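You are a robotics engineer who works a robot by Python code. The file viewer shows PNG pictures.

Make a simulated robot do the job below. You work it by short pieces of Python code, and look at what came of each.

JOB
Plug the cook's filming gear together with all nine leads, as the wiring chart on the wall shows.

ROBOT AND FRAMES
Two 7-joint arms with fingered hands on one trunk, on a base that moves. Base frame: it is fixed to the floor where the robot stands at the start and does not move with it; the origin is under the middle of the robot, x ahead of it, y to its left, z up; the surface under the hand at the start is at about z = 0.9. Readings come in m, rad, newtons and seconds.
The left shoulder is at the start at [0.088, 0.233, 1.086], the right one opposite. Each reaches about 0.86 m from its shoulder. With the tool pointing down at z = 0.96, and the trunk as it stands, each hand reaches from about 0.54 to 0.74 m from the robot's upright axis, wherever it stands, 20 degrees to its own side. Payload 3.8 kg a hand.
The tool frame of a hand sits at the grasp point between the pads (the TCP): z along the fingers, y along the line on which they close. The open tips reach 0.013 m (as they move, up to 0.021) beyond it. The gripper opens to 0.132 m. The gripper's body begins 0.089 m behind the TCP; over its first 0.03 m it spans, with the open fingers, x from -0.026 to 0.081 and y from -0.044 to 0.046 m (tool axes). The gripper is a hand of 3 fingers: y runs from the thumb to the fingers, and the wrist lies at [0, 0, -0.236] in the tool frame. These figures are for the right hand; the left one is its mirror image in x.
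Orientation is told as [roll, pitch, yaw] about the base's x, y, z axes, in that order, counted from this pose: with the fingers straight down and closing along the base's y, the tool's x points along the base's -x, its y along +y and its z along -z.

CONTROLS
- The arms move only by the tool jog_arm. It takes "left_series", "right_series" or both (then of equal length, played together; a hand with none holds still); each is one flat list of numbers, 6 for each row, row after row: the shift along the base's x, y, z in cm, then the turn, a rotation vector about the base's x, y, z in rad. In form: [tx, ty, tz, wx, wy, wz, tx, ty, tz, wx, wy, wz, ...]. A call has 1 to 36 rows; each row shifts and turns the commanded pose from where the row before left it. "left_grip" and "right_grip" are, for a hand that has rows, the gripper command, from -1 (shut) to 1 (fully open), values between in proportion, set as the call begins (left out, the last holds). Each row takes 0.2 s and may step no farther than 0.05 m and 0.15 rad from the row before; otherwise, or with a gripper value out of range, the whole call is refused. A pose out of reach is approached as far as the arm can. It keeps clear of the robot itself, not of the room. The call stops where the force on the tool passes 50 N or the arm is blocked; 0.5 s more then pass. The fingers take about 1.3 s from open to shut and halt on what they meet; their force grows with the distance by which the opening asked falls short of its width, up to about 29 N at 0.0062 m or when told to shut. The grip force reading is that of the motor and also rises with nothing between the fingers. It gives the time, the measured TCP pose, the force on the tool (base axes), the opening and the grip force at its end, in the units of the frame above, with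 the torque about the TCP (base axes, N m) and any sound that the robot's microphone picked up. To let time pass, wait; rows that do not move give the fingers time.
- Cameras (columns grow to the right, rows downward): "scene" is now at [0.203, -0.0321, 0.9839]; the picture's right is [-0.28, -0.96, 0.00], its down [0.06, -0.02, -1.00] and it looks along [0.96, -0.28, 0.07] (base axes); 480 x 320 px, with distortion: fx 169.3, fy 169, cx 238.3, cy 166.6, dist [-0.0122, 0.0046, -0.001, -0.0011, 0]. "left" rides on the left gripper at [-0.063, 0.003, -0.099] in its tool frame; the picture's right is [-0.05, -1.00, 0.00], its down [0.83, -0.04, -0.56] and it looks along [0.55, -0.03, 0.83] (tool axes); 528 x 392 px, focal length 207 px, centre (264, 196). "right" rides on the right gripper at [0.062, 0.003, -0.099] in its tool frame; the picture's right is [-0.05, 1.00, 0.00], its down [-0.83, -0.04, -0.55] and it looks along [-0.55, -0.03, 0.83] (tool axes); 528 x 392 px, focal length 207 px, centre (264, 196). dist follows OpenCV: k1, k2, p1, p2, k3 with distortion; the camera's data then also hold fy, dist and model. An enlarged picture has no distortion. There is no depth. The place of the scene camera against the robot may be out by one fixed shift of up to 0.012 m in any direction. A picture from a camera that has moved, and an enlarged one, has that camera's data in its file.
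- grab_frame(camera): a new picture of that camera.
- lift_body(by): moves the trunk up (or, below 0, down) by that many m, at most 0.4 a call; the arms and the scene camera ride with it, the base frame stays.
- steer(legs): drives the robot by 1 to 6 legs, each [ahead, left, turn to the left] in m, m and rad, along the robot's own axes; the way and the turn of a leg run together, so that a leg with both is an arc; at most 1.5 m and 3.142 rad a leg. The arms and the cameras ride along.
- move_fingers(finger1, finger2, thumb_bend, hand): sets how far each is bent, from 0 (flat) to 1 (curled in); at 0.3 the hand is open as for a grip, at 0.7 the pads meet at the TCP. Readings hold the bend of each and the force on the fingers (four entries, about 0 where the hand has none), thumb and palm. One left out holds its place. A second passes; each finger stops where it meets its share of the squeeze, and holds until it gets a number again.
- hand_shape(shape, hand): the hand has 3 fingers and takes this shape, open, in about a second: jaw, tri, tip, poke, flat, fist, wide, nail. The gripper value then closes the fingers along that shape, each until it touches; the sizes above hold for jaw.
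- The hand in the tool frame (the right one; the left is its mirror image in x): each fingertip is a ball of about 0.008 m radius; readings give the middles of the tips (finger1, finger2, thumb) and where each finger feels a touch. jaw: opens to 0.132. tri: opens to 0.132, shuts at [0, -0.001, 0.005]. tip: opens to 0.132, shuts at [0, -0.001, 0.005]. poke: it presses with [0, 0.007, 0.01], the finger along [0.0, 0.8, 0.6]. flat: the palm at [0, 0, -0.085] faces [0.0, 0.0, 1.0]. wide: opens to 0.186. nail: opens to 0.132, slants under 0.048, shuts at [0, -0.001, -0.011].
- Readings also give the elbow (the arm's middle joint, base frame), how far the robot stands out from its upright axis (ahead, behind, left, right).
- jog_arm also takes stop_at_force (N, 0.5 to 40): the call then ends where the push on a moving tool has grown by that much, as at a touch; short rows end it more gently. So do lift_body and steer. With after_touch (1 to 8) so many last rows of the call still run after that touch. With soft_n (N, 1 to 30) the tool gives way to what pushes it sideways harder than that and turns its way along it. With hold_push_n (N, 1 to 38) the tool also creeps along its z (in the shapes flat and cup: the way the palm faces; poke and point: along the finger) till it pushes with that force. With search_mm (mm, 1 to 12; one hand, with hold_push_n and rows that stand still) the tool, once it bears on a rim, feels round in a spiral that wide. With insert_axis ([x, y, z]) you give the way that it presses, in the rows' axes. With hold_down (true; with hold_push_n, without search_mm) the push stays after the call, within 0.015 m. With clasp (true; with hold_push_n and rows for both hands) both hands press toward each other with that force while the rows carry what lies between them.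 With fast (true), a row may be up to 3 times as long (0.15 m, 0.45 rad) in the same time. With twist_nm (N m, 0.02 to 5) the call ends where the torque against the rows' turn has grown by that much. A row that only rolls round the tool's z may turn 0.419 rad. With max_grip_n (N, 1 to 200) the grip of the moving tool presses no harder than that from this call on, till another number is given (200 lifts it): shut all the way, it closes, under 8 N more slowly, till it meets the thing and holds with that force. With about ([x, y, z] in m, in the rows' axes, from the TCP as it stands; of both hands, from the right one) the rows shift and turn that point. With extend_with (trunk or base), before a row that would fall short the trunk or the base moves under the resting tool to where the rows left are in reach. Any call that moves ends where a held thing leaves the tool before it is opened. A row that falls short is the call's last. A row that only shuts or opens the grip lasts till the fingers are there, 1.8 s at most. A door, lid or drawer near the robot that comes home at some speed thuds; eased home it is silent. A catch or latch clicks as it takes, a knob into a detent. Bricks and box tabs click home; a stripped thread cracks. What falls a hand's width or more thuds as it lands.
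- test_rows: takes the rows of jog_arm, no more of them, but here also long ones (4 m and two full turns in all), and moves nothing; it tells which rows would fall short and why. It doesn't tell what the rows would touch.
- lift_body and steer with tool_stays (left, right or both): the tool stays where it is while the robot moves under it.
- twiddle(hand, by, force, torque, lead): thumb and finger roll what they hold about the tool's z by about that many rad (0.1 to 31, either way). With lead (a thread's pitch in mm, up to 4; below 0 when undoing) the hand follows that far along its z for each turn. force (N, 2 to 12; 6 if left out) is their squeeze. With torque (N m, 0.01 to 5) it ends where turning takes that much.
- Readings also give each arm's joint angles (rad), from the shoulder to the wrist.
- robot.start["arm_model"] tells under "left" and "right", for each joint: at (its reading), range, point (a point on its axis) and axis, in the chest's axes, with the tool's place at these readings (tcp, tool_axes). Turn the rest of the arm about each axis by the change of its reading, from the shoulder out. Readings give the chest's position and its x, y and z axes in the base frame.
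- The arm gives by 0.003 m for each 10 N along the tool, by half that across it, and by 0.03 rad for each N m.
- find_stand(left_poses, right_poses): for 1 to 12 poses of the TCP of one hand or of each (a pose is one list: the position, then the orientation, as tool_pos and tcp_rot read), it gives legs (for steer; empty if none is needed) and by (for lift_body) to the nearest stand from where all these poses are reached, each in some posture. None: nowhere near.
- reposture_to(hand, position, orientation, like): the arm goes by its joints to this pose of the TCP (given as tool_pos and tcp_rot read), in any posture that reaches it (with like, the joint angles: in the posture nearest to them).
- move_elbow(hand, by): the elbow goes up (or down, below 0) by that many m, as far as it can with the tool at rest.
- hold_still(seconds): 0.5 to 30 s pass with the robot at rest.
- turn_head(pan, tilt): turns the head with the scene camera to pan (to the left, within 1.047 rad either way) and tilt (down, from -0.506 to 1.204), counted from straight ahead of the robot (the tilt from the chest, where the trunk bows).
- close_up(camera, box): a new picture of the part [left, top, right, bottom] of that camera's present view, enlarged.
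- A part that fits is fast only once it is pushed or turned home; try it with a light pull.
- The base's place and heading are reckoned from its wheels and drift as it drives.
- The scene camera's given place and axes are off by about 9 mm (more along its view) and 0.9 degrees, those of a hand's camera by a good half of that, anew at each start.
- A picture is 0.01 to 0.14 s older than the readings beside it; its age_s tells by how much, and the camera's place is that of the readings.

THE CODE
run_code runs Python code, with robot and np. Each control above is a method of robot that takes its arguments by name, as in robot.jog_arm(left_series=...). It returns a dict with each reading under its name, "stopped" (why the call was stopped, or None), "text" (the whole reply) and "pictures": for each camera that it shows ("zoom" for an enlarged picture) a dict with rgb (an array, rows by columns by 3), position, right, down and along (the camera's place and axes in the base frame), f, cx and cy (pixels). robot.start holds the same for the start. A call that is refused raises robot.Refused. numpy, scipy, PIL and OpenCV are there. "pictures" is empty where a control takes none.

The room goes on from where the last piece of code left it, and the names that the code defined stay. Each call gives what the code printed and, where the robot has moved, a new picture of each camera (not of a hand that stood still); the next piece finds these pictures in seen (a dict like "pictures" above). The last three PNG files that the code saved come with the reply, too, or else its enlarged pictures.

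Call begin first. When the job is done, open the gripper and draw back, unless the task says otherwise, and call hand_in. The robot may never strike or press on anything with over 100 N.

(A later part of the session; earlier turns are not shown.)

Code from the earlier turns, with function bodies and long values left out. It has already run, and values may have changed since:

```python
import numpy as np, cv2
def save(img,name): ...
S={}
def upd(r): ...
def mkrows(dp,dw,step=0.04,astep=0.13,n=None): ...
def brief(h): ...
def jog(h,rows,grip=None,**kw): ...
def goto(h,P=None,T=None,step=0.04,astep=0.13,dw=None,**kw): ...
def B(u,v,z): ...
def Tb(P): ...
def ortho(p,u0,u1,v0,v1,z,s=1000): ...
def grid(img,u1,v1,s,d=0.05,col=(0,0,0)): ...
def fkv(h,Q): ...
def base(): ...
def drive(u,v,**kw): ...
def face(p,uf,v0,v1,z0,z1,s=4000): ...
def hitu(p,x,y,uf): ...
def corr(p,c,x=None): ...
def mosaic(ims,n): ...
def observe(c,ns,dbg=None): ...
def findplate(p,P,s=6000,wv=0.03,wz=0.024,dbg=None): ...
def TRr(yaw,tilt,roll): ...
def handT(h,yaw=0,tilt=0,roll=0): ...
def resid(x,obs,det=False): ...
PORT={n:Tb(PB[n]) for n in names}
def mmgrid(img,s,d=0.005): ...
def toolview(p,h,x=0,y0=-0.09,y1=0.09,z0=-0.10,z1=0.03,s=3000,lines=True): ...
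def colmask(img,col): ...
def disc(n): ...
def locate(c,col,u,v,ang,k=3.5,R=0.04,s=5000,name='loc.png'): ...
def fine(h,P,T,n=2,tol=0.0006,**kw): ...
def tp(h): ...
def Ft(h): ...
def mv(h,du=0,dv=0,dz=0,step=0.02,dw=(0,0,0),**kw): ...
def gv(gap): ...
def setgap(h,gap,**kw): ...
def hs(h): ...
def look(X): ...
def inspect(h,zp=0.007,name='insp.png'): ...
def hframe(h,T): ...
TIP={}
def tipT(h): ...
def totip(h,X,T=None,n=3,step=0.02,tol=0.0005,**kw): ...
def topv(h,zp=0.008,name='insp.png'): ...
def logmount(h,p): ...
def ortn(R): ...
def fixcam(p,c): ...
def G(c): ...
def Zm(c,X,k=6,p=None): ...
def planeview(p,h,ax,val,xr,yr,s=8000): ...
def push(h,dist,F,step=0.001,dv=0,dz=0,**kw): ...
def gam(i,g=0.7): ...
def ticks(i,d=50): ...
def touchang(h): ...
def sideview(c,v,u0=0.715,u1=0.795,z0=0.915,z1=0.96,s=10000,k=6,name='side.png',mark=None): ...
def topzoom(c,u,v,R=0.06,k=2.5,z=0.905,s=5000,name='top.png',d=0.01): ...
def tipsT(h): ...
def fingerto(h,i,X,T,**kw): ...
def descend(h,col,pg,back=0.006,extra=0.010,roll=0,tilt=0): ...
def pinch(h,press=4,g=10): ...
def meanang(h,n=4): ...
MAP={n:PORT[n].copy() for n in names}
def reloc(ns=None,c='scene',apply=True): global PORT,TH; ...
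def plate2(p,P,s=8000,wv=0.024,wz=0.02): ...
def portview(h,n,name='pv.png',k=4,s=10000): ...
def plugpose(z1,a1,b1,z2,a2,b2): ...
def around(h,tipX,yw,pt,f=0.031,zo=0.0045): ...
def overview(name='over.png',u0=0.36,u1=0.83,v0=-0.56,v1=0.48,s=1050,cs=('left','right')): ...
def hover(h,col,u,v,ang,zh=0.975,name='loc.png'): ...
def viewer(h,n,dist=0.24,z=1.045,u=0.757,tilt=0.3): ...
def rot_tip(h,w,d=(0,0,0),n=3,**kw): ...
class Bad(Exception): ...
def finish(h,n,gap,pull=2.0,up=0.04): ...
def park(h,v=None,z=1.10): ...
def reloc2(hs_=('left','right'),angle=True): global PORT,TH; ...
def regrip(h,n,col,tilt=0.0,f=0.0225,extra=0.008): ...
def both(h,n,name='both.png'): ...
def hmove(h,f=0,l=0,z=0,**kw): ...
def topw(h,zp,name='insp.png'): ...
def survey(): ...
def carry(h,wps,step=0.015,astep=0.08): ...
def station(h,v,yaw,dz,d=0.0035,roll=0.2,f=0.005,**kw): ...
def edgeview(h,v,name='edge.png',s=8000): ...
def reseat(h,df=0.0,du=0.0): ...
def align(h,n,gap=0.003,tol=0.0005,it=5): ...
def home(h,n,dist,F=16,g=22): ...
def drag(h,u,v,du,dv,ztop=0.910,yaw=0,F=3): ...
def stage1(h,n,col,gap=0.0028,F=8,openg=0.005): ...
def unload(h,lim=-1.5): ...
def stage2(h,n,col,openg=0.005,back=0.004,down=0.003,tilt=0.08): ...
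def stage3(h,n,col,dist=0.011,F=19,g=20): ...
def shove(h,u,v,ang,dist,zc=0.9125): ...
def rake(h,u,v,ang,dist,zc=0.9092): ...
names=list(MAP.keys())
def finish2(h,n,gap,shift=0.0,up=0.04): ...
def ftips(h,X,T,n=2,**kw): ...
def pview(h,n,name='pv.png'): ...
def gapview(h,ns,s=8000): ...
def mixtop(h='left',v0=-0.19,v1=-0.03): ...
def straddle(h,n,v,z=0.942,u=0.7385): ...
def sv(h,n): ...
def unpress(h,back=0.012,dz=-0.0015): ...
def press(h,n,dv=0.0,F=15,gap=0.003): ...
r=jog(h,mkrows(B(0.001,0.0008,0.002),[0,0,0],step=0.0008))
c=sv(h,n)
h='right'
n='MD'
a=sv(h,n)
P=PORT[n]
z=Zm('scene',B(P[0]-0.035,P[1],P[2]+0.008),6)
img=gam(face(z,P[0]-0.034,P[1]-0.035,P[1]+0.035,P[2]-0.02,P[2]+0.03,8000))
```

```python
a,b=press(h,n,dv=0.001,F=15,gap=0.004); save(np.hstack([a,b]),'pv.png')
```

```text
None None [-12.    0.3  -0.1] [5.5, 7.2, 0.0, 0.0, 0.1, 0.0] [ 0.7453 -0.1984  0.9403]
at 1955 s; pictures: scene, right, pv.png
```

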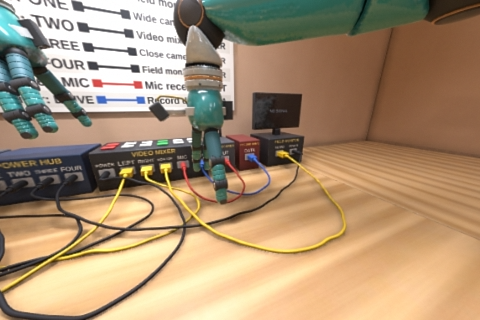

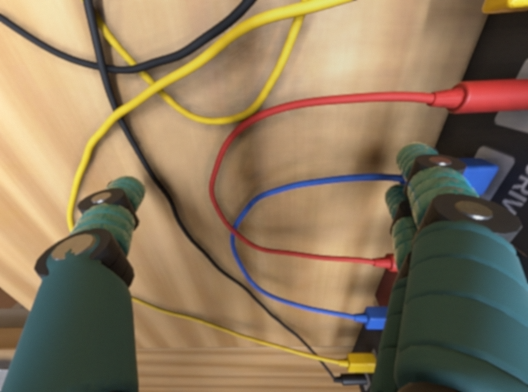

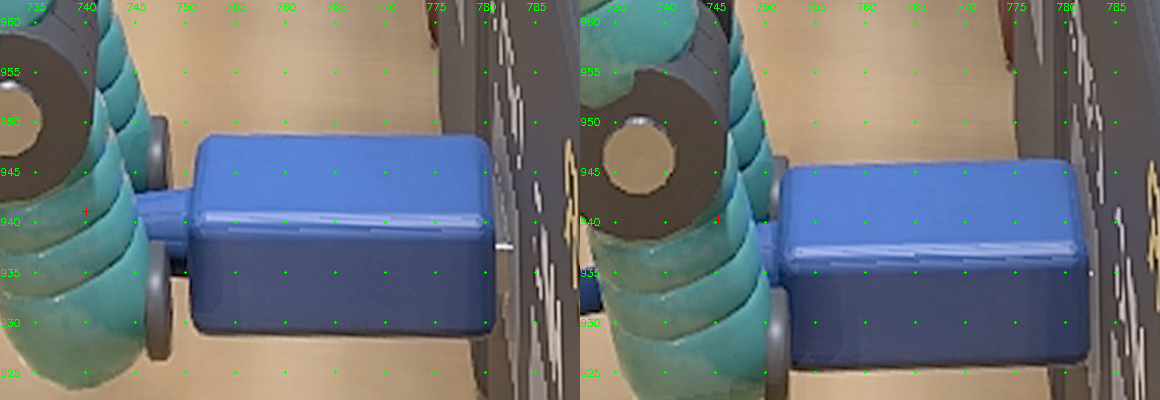

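```python
unpress(h,back=0.012,dz=-0.002); upd(robot.hold_still(seconds=0.5)); c=sv(h,n); save(c,'pv.png')
mv('right',-0.01,0,0.06); upd(robot.hand_shape(shape='jaw',hand='right')); goto('right',B(0.66,-0.28,1.09),handT('right',-0.7)); park('right')
goto('left',B(0.68,0.08,1.09),handT('left',-0.7)); park('left')
drive(0.16,0.12)
setgap('left',0.07)
for nn in names: PORT[nn]=MAP[nn]+np.array([0.002,-0.002,0.0005])
goto('left',B(0.70,0.42,1.08),handT('left',-np.pi/2,0.0))
goto('left',B(0.779,0.42,1.075),handT('left',-np.pi/2,0.0)); upd(robot.hold_still(seconds=0.5)); print(Tb(G('left')['position'])); brief('left')
I=gapview('left',['WV','WP','CV','CP'])
goto('left',B(0.779,0.17,1.075),handT('left',-np.pi/2,0.0)); upd(robot.hold_still(seconds=0.5)); brief('left')
I+=gapview('left',['H1','H2','H3','H4','MP','ML'])
save(mosaic(I,5),'gaps.png')
```

```text
back [ 0.7344 -0.1992  0.9373] [-0.2 -0.2 -0.6] [0.0, 0.0, 0.0, 0.1, 0.1, 0.0]
base [0.1586 0.1177 0.0011] None
[0.7737 0.4824 1.1737]
left p [0.8651 0.1816 1.0753] rot [0.002, 0.006, 1.281] F [0.6, 0.0, -0.2] gap 0.0695 q [1.794, 0.824, -1.26, 0.688, 1.639, -1.761, -2.889] stop None
left p [ 0.7987 -0.0456  1.0743] rot [-0.004, 0.002, 1.284] F [0.4, 0.8, -0.6] gap 0.0695 q [1.96, 0.227, -1.241, 0.208, 1.595, -1.749, -2.751] stop None
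at 1982 s; pictures: scene, right, left, pv.png, gaps.png
```

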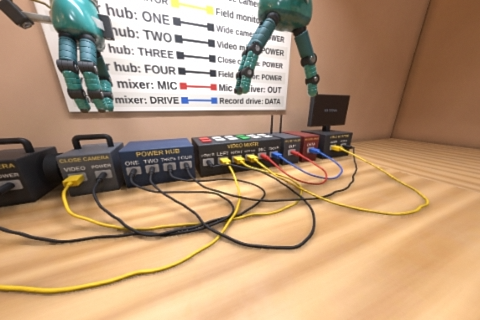

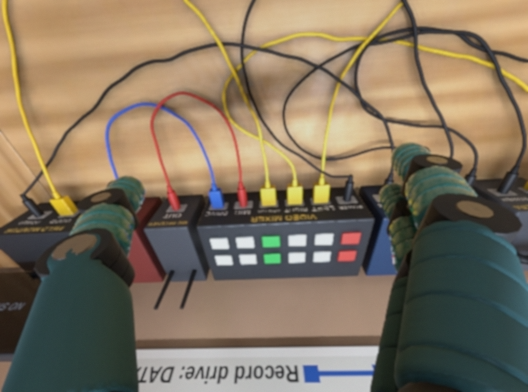

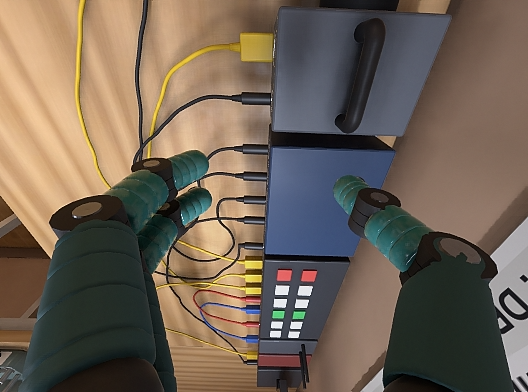

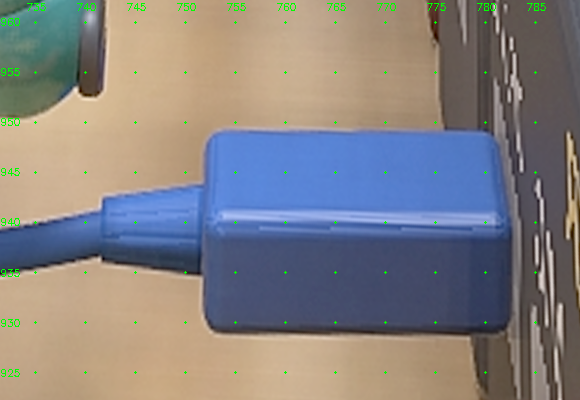

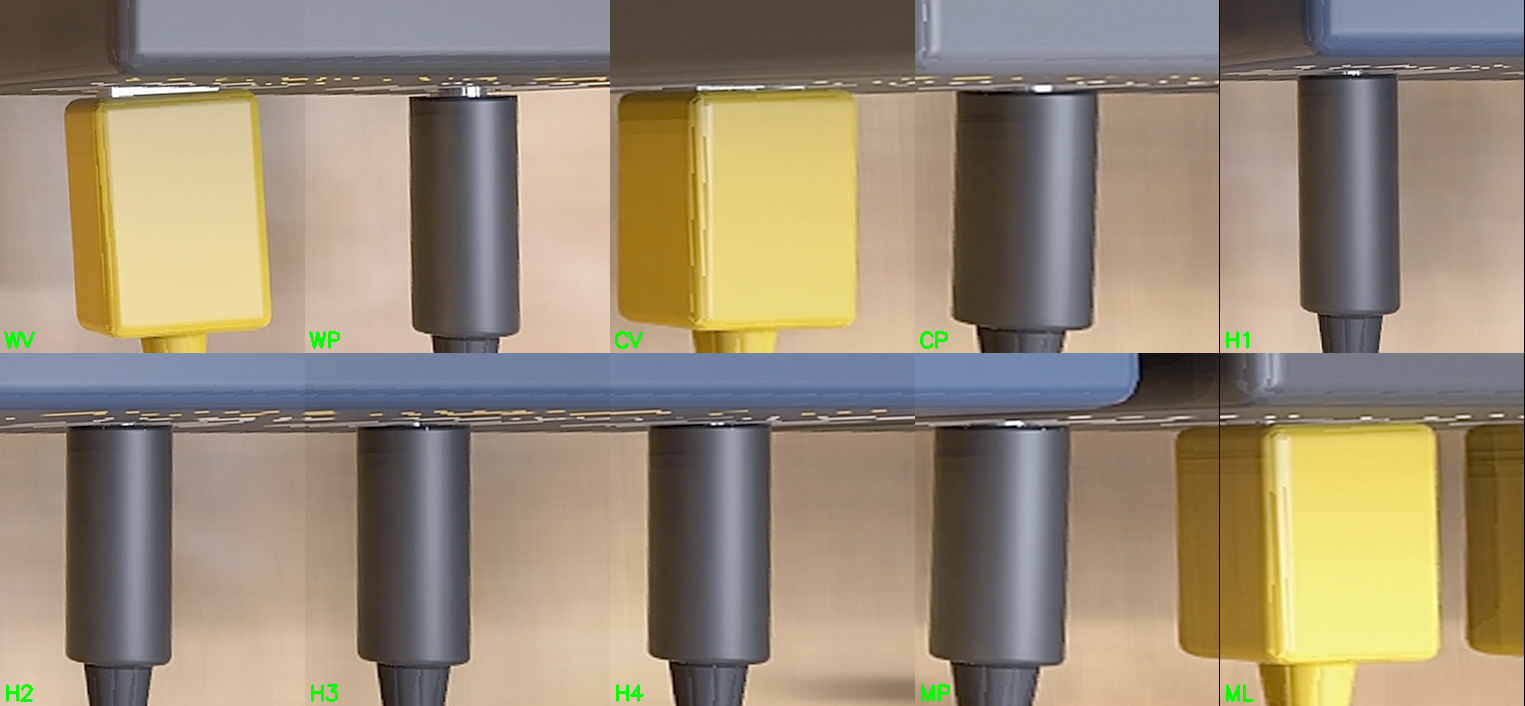

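```python
goto('left',B(0.70,0.25,1.09),handT('left',-0.8)); upd(robot.hand_shape(shape='jaw',hand='left'))
goto('left',B(0.70,0.365,1.03),handT('left',0)); goto('left',B(0.715,0.365,1.0),handT('left',0)); upd(robot.hold_still(seconds=0.5))
def toptile(h,v0,v1):
    z=Zm(h,B(0.755,(v0+v1)/2,0.945),2.5)
    return grid(gam(ortho(z,0.70,0.795,v0,v1,0.9435,6000)),0.795,v1,6000,0.01,(0,255,0))
a=toptile('left',0.32,0.42)
goto('left',B(0.715,0.23,1.0),handT('left',0)); upd(robot.hold_still(seconds=0.5)); b=toptile('left',0.185,0.285)
save(np.hstack([a,b]),'top.png')
```

```text
at 1989 s; pictures: scene, left, top.png
```

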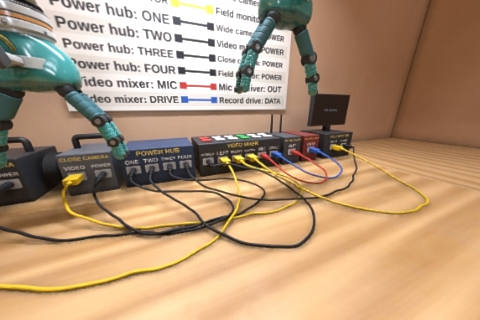

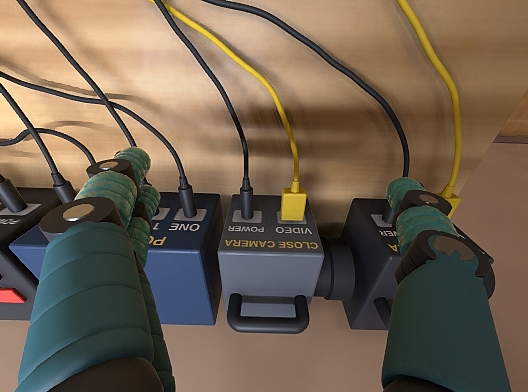

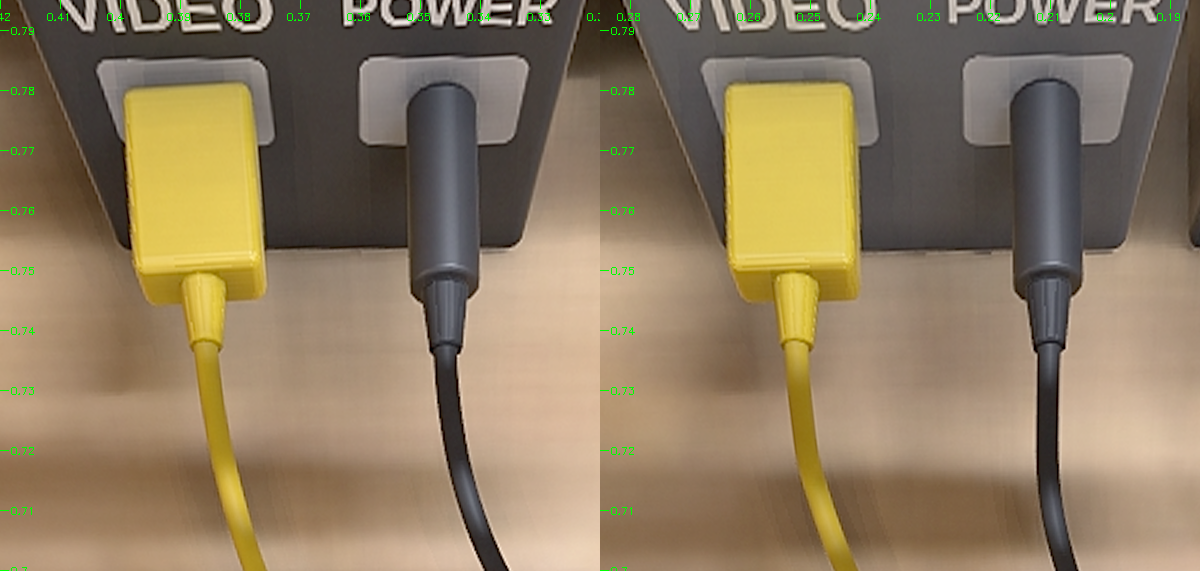

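```python
h='left'
for nn,v in dict(WV=0.3886,WP=0.3458,CV=0.2532,CP=0.2105).items(): PORT[nn]=np.array([0.7815,v,0.9405])
goto(h,B(0.68,0.33,1.05),handT(h,0.7)); goto(h,B(0.66,0.387,1.03),handT(h,np.pi/2))
upd(robot.move_fingers(finger1=0.22,finger2=0.22,thumb_bend=0.3,hand=h)); upd(robot.hold_still(seconds=0.5))
n='WV'; viewer('right',n,0.31)
straddle(h,n,0.3868,z=0.9415,u=0.7385)
t=tipsT(h)[:2].mean(0)
if abs(t[1]-0.3868)>0.003 or t[2]>0.9445: raise Bad('off')
a,b=press(h,n,dv=0.388-t[1],F=15,gap=0.7425-t[0])
unpress(h,back=0.011,dz=-0.002); upd(robot.hold_still(seconds=0.5)); c=sv(h,n)
n='WP'; upd(robot.move_fingers(finger1=0.22,finger2=0.22,thumb_bend=0.3,hand=h))
straddle(h,n,0.3458,z=0.9415,u=0.7395); d=sv(h,n)
save(mosaic([a,b,c,d],2),'pv.png')
```

```text
straddle False [0.7381 0.3848 0.9421] [ 0.5 -0.2 -0.8] [0.0, 0.1, 0.0, 0.0, 0.1, 0.0]
stopped in row 16 (left hand): the force on the tool changed by as much as was asked; the commanded pose now lies on the row's line, as far along as the tool got None [-6.7 -0.   1.5] [3.5, 4.0, 0.1, 0.1, 0.0, 0.0] [0.741  0.3881 0.9423]
back [0.7294 0.3918 0.9383] [-0.8 -0.4 -0.8] [0.0, 0.0, 0.0, 0.1, 0.0, 0.0]
straddle False [0.7401 0.3443 0.9413] [-0.5  0.3 -0.4] [0.1, 0.0, 0.0, 0.0, 0.1, 0.0]
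at 2023 s; pictures: scene, right, left, pv.png
```

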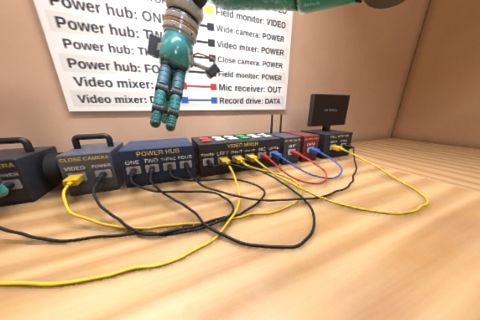

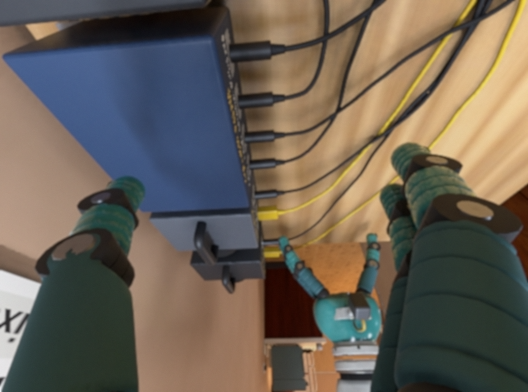

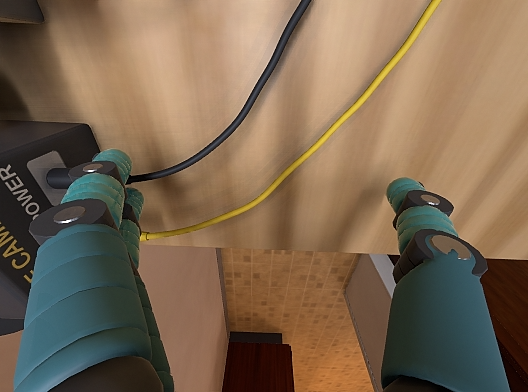

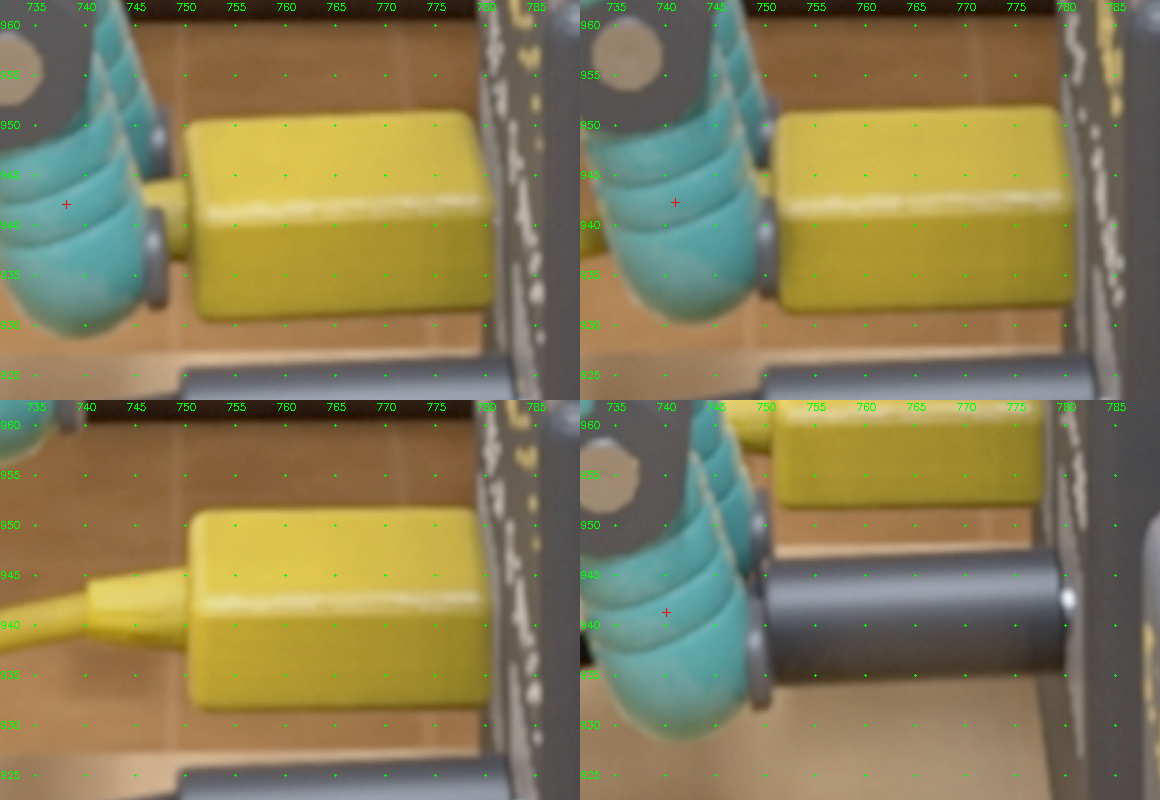

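```python
a,b=press(h,n,dv=0.001,F=13,gap=0.004); print(S['left_touch']); save(np.hstack([a,b]),'pv.png')
```

```text
None None [-0.6  0.   0. ] [0.0, 0.1, 0.1, 0.0, 0.1, 0.0] [0.7544 0.3466 0.9463]
[[-0.0056, 0.0828, 0.0023], None, None]
at 2026 s; pictures: scene, left, pv.png
```

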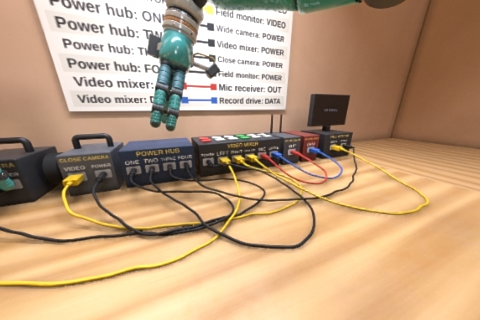

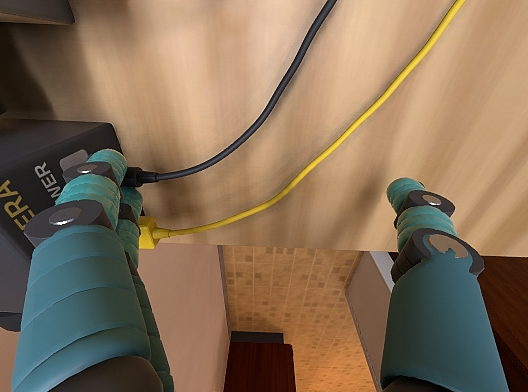

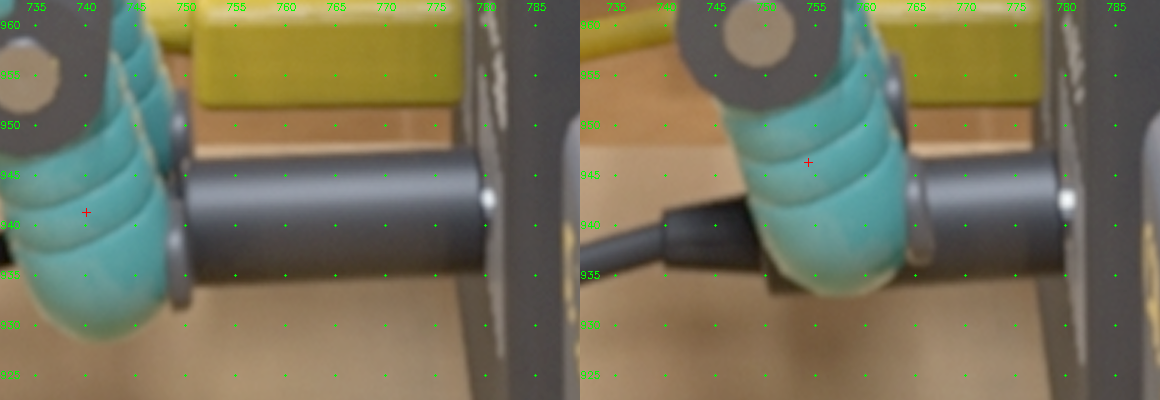

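```python
r=jog(h,mkrows(B(0,0,0.012),[0,0,0],step=0.002),stop_at_force=3); print(r['stopped'])
mv(h,-0.02,0,0.06); upd(robot.hand_shape(shape='jaw',hand=h))
goto(h,B(0.70,0.345,1.03),handT(h,0)); setgap(h,0.021,max_grip_n=12)
def regrab(h,n,v):
    around(h,np.array([PORT[n][0]-0.001,v,0.9402]),0.0,0.04,f=0.0238,zo=0.0042)
    both(h,n); return topv(h,0.0045)
goto(h,B(0.745,0.344,0.99),handT(h,0,0.04))
a=regrab(h,'WP',0.3458)
```

```text
None
[ 1.1505 -0.1096 -1.059 ]
left tcp [0.7577 0.3436 0.9423] F [ 1.3 -1.4  1.2] gap 0.0217 grip 0.1 ff [0.1, 0.1, 0.0, 0.0, 1.7, 0.1] tips [[-0.0113, 0.0195, 0.0058], [0.0117, 0.0176, 0.0052], [0.0002, -0.02, 0.0041]] None
plate [0.7815 0.3474 0.9395] w 0.0279 hole-tip mm [0.2 1.5 0.5]
at 2042 s; pictures: scene, left, both.png, insp.png
```

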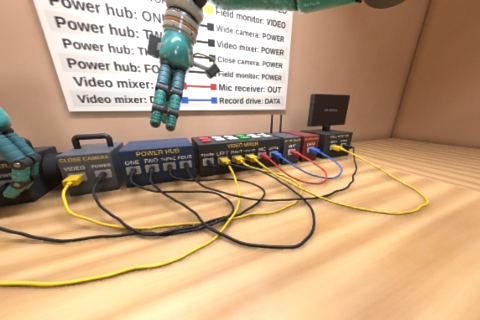

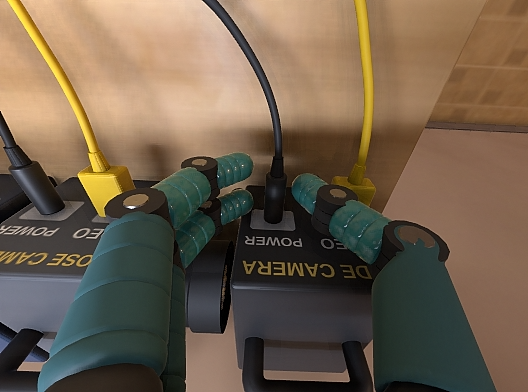

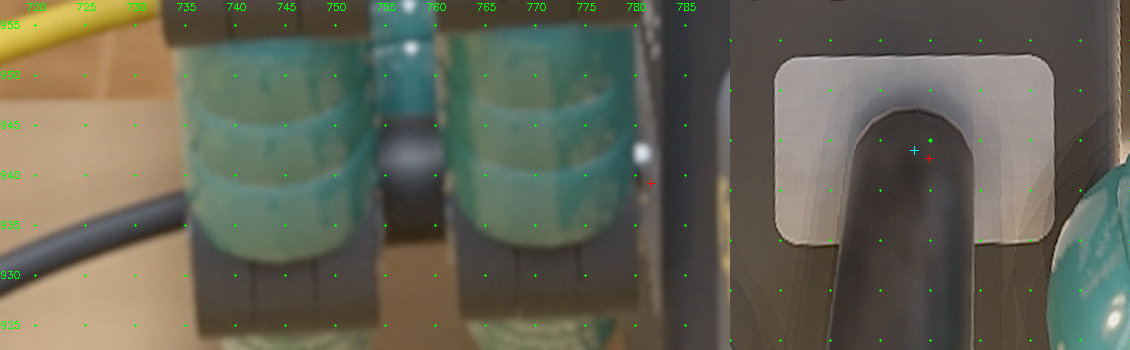

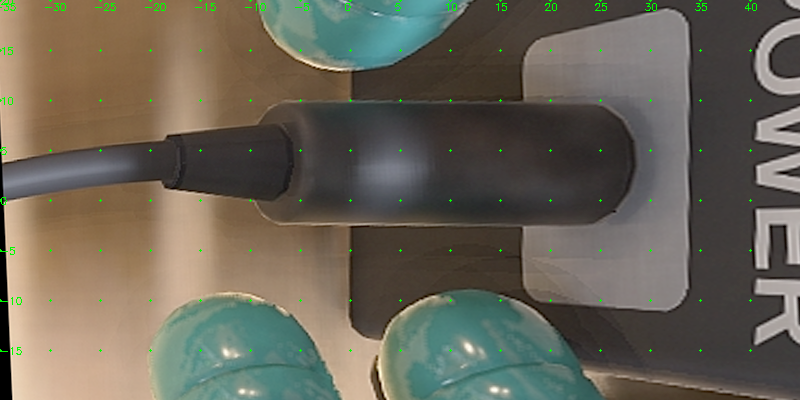

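```python
def gpress(h,n,gap=0.017,F=13):
    jog(h,[[0]*6],grip=-1,max_grip_n=18); hs(h); print(touchang(h)); a=sv(h,n)
    r=push(h,0.007,F,step=0.0007); hs(h)
    unload(h,lim=-1.0)
    setgap(h,gap); hs(h)
    if max(S[h+'_finger forces'])>3.5 or S[h+'_finger_gap']<gap-0.003: raise Bad('not free')
    r=jog(h,mkrows(B(0,0,0.006),[0,0,0],step=0.002)+mkrows(B(-0.003,0,0.04),[0,0,0],step=0.004),stop_at_force=4)
    if r['stopped'] or r.get('heard'): raise Bad(str(r['stopped'])+str(r.get('heard')))
    upd(robot.hold_still(seconds=0.5)); b=sv(h,n); save(np.hstack([a,b]),'pv.png')
setgap(h,0.017); mv(h,-0.002,0.0012,0.001,step=0.001); hs(h)
gpress(h,'WP')
```

```text
left tcp [0.7542 0.345  0.9441] F [1.1 0.5 0.6] gap 0.0155 grip 0.0 ff [0.0, 0.0, 0.1, 0.0, 0.0, 0.1] tips [[-0.0123, 0.0164, 0.0047], [0.0121, 0.0163, 0.0048], [0.0001, -0.0172, 0.0034]] None
left tcp [0.7542 0.3449 0.9438] F [-0.2 -0.3  0.3] gap 0.0053 grip 18.4 ff [8.0, 8.8, 0.0, 0.0, 17.7, 0.2] tips [[-0.0115, 0.0095, 0.0049], [0.0123, 0.0108, 0.0051], [-0.0004, -0.0118, 0.0046]] None
[-2.0, 4.0, -3.0]
moved [ 1.9  0.  -1. ] F [-3.2  0.9  0.4] gap 0.0048 stopped in row 10 (left hand): the force on the tool changed []
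left tcp [0.756  0.3449 0.9428] F [-3.2  0.9  0.4] gap 0.0048 grip 18.2 ff [8.3, 8.7, 0.0, 0.0, 18.3, 0.1] tips [[-0.0115, 0.0095, 0.0049], [0.0123, 0.0108, 0.0051], [-0.0004, -0.0118, 0.0046]] stopped in row 10 (left hand): the force on the tool changed by as much as was asked; the commanded pose now lies on the row's line, as far along as the tool got
unloaded [ 1.3 -0.4 -0.1]
left tcp [0.7541 0.3442 0.9434] F [0.  0.6 0. ] gap 0.0181 grip 0.0 ff [0.0, 0.1, 0.1, 0.0, 0.0, 0.1] tips [[-0.0123, 0.0166, 0.0057], [0.0119, 0.0164, 0.0051], [-0.0001, -0.0179, 0.0048]] None
at 2054 s; pictures: scene, left, pv.png
```

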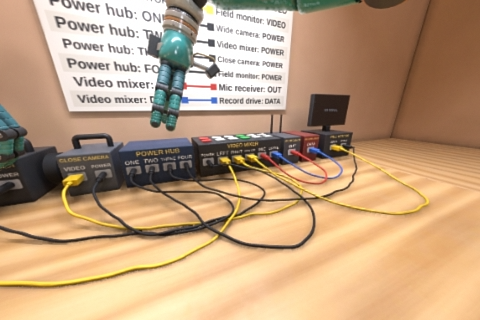

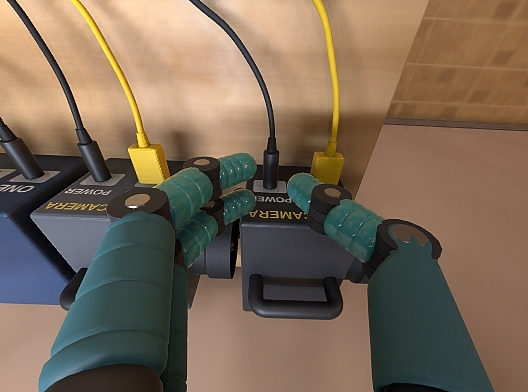

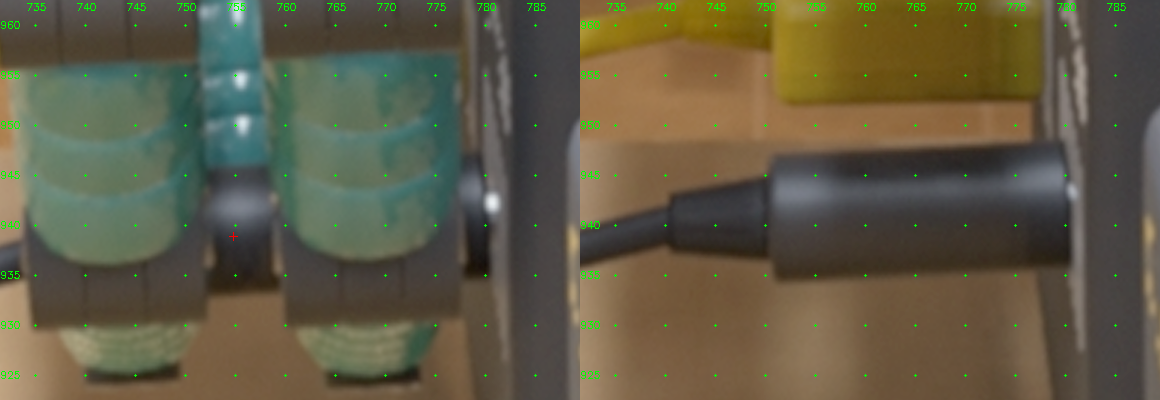

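```python
n='CP'
goto(h,B(0.72,0.33,1.0),handT(h,0,0.04)); 
goto('right',B(0.757,-0.03,1.045),handT('right',np.pi/2,0.3))
goto(h,B(0.72,0.21,1.0),handT(h,0,0.04)); setgap(h,0.0205,max_grip_n=12); goto(h,B(0.745,0.209,0.985),handT(h,0,0.04))
around(h,np.array([PORT[n][0]-0.0035,0.2108,0.9412]),0.0,0.04,f=0.0238,zo=0.0042)
both(h,n); a=topv(h,0.0045)
```

```text
[-0.3219  1.8208 -0.7928]
left tcp [0.7537 0.2106 0.9437] F [ 0.6 -0.2 -0.1] gap 0.0196 grip 0.0 ff [0.0, 0.0, 0.1, 0.1, 0.5, 0.0] tips [[-0.0116, 0.0178, 0.0054], [0.012, 0.0178, 0.0061], [0.0001, -0.0191, 0.0034]] None
plate [0.7815 0.2119 0.9391] w 0.0282 hole-tip mm [ 3.5 -0.5 -1.7]
at 2064 s; pictures: scene, right, left, both.png, insp.png
```

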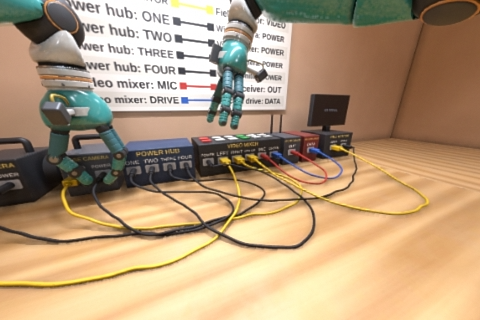

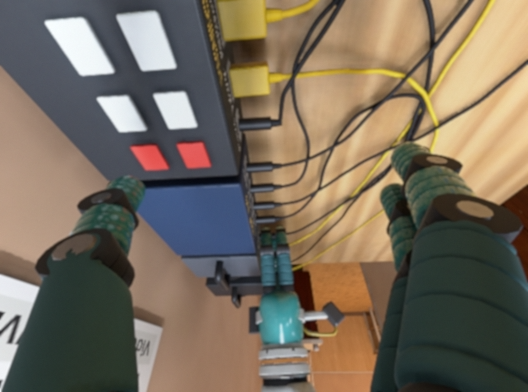

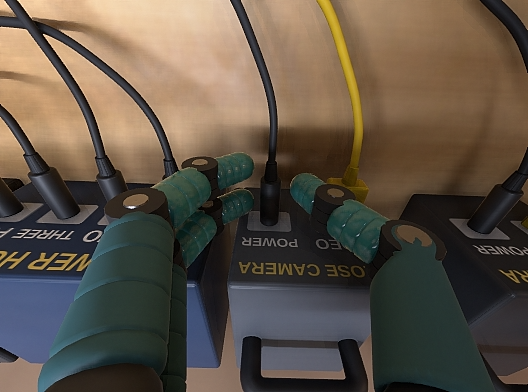

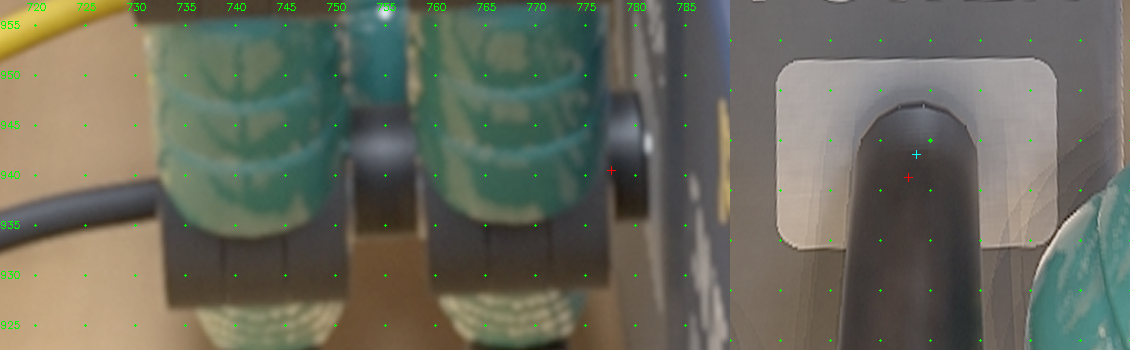

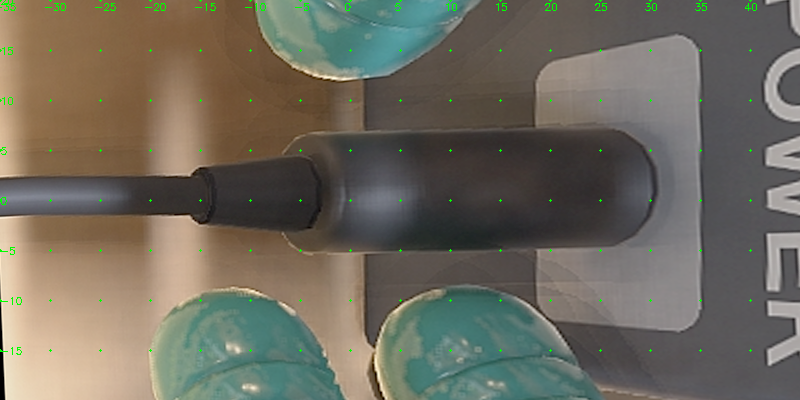

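```python
mv(h,0.0012,-0.0005,0.0003,step=0.001)
gpress(h,'CP')
```

```text
left tcp [0.7541 0.2085 0.9456] F [ 0.1 -0.7  0.3] gap 0.0042 grip 18.2 ff [1.5, 3.4, 0.0, 0.0, 4.7, 0.0] tips [[-0.0124, 0.0085, 0.0057], [0.0123, 0.0115, 0.0056], [0.0001, -0.0144, 0.0048]] None
[12.0, 11.0, 9.0]
moved [ 1.8  1.  -0.8] F [-5.6 -0.4  2.7] gap 0.0042 stopped in row 10 (left hand): the force on the tool changed []
left tcp [0.7559 0.2096 0.9448] F [-5.6 -0.4  2.7] gap 0.0042 grip 17.9 ff [7.1, 10.1, 0.0, 0.0, 17.6, 0.0] tips [[-0.0122, 0.0081, 0.0049], [0.0121, 0.0094, 0.0056], [0.0001, -0.0123, 0.0038]] stopped in row 10 (left hand): the force on the tool changed by as much as was asked; the commanded pose now lies on the row's line, as far along as the tool got
unloaded [ 1.7 -2.2  0.5]
left tcp [0.7548 0.2108 0.9448] F [ 0.5 -0.2  0.5] gap 0.0198 grip 0.1 ff [0.0, 0.0, 0.0, 0.1, 0.1, 0.0] tips [[-0.0111, 0.0166, 0.0043], [0.0118, 0.0171, 0.0052], [0.0001, -0.018, 0.0038]] None
at 2075 s; pictures: scene, left, pv.png
```

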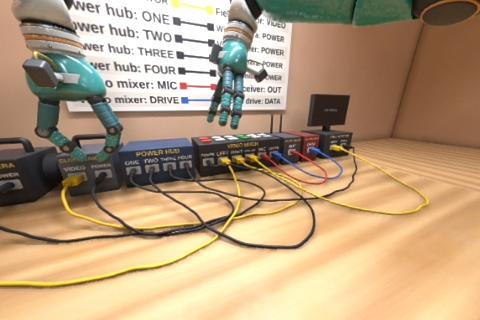

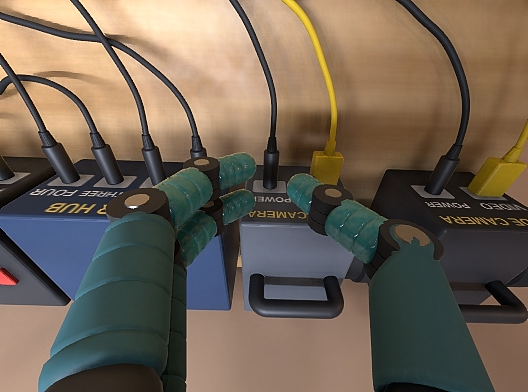

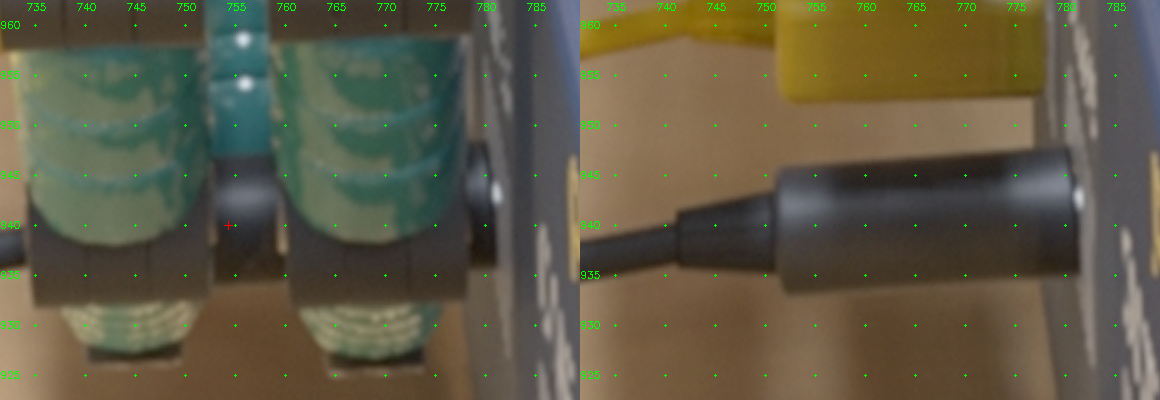

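```python
around(h,np.array([PORT[n][0]-0.0025,0.2105,0.9402]),0.0,0.08,f=0.0238,zo=0.0042)
jog(h,[[0]*6],grip=-1,max_grip_n=16); print(meanang(h,3)); hs(h); a=sv(h,n)
TIP[h]['o']=np.array([0.026,0.001,0.0042])
rot_tip(h,(0,0.06,0),d=(0.001,0,0),stop_at_force=5); upd(robot.hold_still(seconds=0.5)); hs(h); b=sv(h,n)
save(np.hstack([a,b]),'pv.png')
```

```text
[-0.2241 -0.5853 -0.7449]
left tcp [0.7547 0.208  0.9419] F [-0.1  0.3 -0.8] gap 0.019 grip 0.1 ff [0.0, 0.1, 0.1, 0.1, 0.0, 0.1] tips [[-0.0111, 0.0166, 0.0043], [0.0118, 0.0171, 0.0052], [0.0001, -0.0166, 0.0043]] None
[-12.  -8.  -5.]
left tcp [0.7546 0.208  0.9418] F [-0.6 -0.3 -0.4] gap 0.0084 grip 13.9 ff [5.0, 6.7, 0.0, 0.0, 11.4, 0.1] tips [[-0.012, 0.0063, 0.0042], [0.0118, 0.0086, 0.0047], [0.0003, -0.0153, 0.0031]] None
left tcp [0.7562 0.2086 0.9433] F [-0.7  0.3  0. ] gap 0.0086 grip 15.9 ff [5.9, 7.6, 0.0, 0.1, 13.8, 0.0] tips [[-0.012, 0.0063, 0.0042], [0.0118, 0.0086, 0.0047], [0.0003, -0.0153, 0.0031]] None
at 2085 s; pictures: scene, left, pv.png
```

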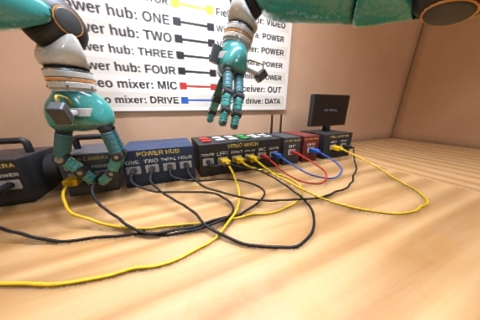

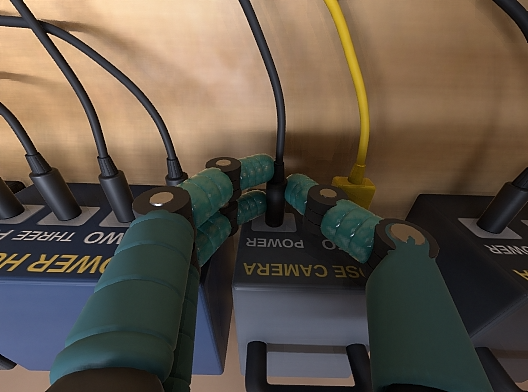

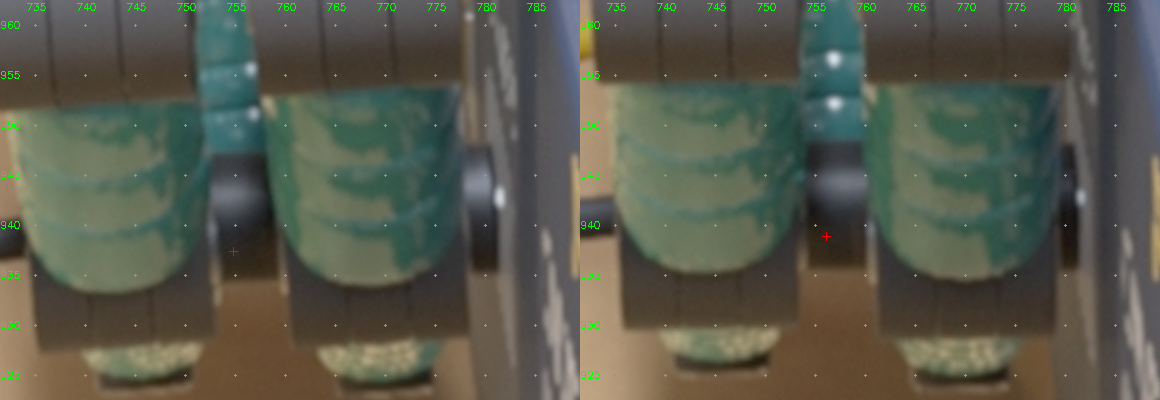

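```python
r=push(h,0.006,12,step=0.0007,dz=0.0004); hs(h)
setgap(h,0.019); hs(h)
if max(S[h+'_finger forces'])>3.5 or S[h+'_finger_gap']<0.015: raise Bad('not free')
r=jog(h,mkrows(B(-0.002,0,0.006),[0,0,0],step=0.002)+mkrows(B(-0.004,0,0.04),[0,0,0],step=0.004),stop_at_force=4); print(r['stopped'],r.get('heard'))
upd(robot.hold_still(seconds=0.5)); b=sv(h,n); save(b,'pv.png')
```

```text
moved [ 1.1 -1.6 -0.5] F [-5.   0.3  0.1] gap 0.0086 stopped in row 9 (left hand): the force on the tool changed  []
left tcp [0.7573 0.2071 0.9428] F [-5.   0.3  0.1] gap 0.0086 grip 15.9 ff [6.6, 7.6, 0.0, 0.0, 14.3, 0.0] tips [[-0.012, 0.0063, 0.0042], [0.0118, 0.0086, 0.0047], [0.0003, -0.0153, 0.0031]] stopped in row 9 (left hand): the force on the tool changed by as much as was asked; the commanded pose now lies on the row's line, as far along as the tool got
left tcp [0.7576 0.2071 0.9428] F [-1.1  0.7 -0.3] gap 0.0199 grip 0.1 ff [0.0, 0.1, 0.0, 0.0, 0.0, 0.1] tips [[-0.0124, 0.0175, 0.0053], [0.0126, 0.0172, 0.0053], [-0.0009, -0.0192, 0.0037]] None
None None
at 2092 s; pictures: scene, left, pv.png
```

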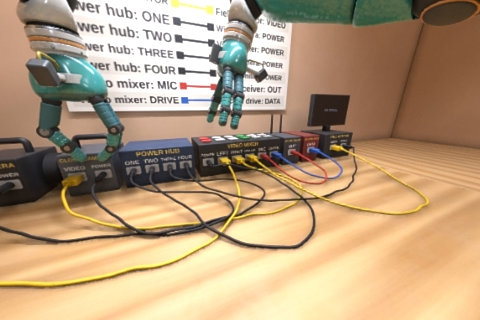

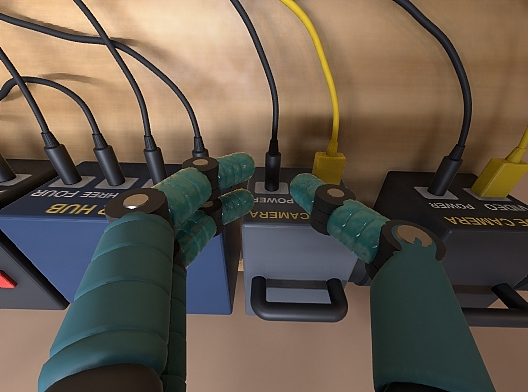

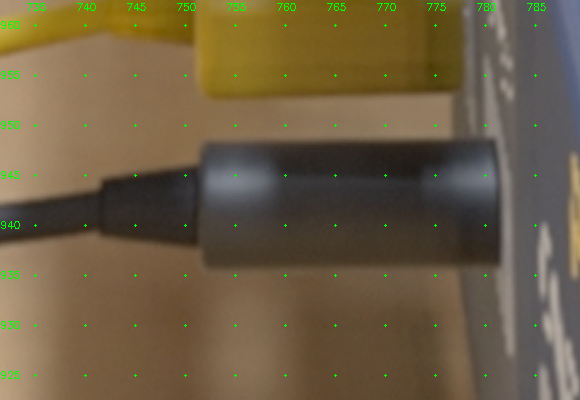

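```python
goto('right',B(0.68,-0.1,1.09),handT('right',0.7)); park('right')
goto('left',B(0.70,0.27,1.06),handT('left',-0.5)); setgap('left',0.07)
goto('left',B(0.70,0.42,1.08),handT('left',-np.pi/2,0.0))
goto('left',B(0.779,0.42,1.075),handT('left',-np.pi/2,0.0)); upd(robot.hold_still(seconds=0.5))
I=gapview('left',['WV','WP'])
goto('left',B(0.779,0.28,1.075),handT('left',-np.pi/2,0.0)); upd(robot.hold_still(seconds=0.5))
I+=gapview('left',['CV','CP','H1'])
goto('left',B(0.779,0.15,1.075),handT('left',-np.pi/2,0.0)); upd(robot.hold_still(seconds=0.5))
I+=gapview('left',['H2','H3','H4','MP','ML','MR','MM','MMIC','MD'])
save(mosaic(I,5),'gaps.png')
goto('left',B(0.68,0.28,1.09),handT('left',-0.7)); park('left')
drive(0.06,0.0)
b=base()
goto('left',B(b[0]+0.42,0.30,1.17),handT('left',0,-0.1)); goto('right',B(b[0]+0.42,-0.30,1.17),handT('right',0,-0.1))
upd(robot.turn_head(pan=0.0,tilt=0.0)); upd(robot.hold_still(seconds=1.0))
p=G('scene'); save(cv2.resize(p['rgb'],None,fx=2,fy=2,interpolation=cv2.INTER_CUBIC),'scene2.png')
```

```text
base [0.0587 0.0016 0.0161] None
at 2117 s; pictures: scene, right, left, gaps.png, scene2.png
```

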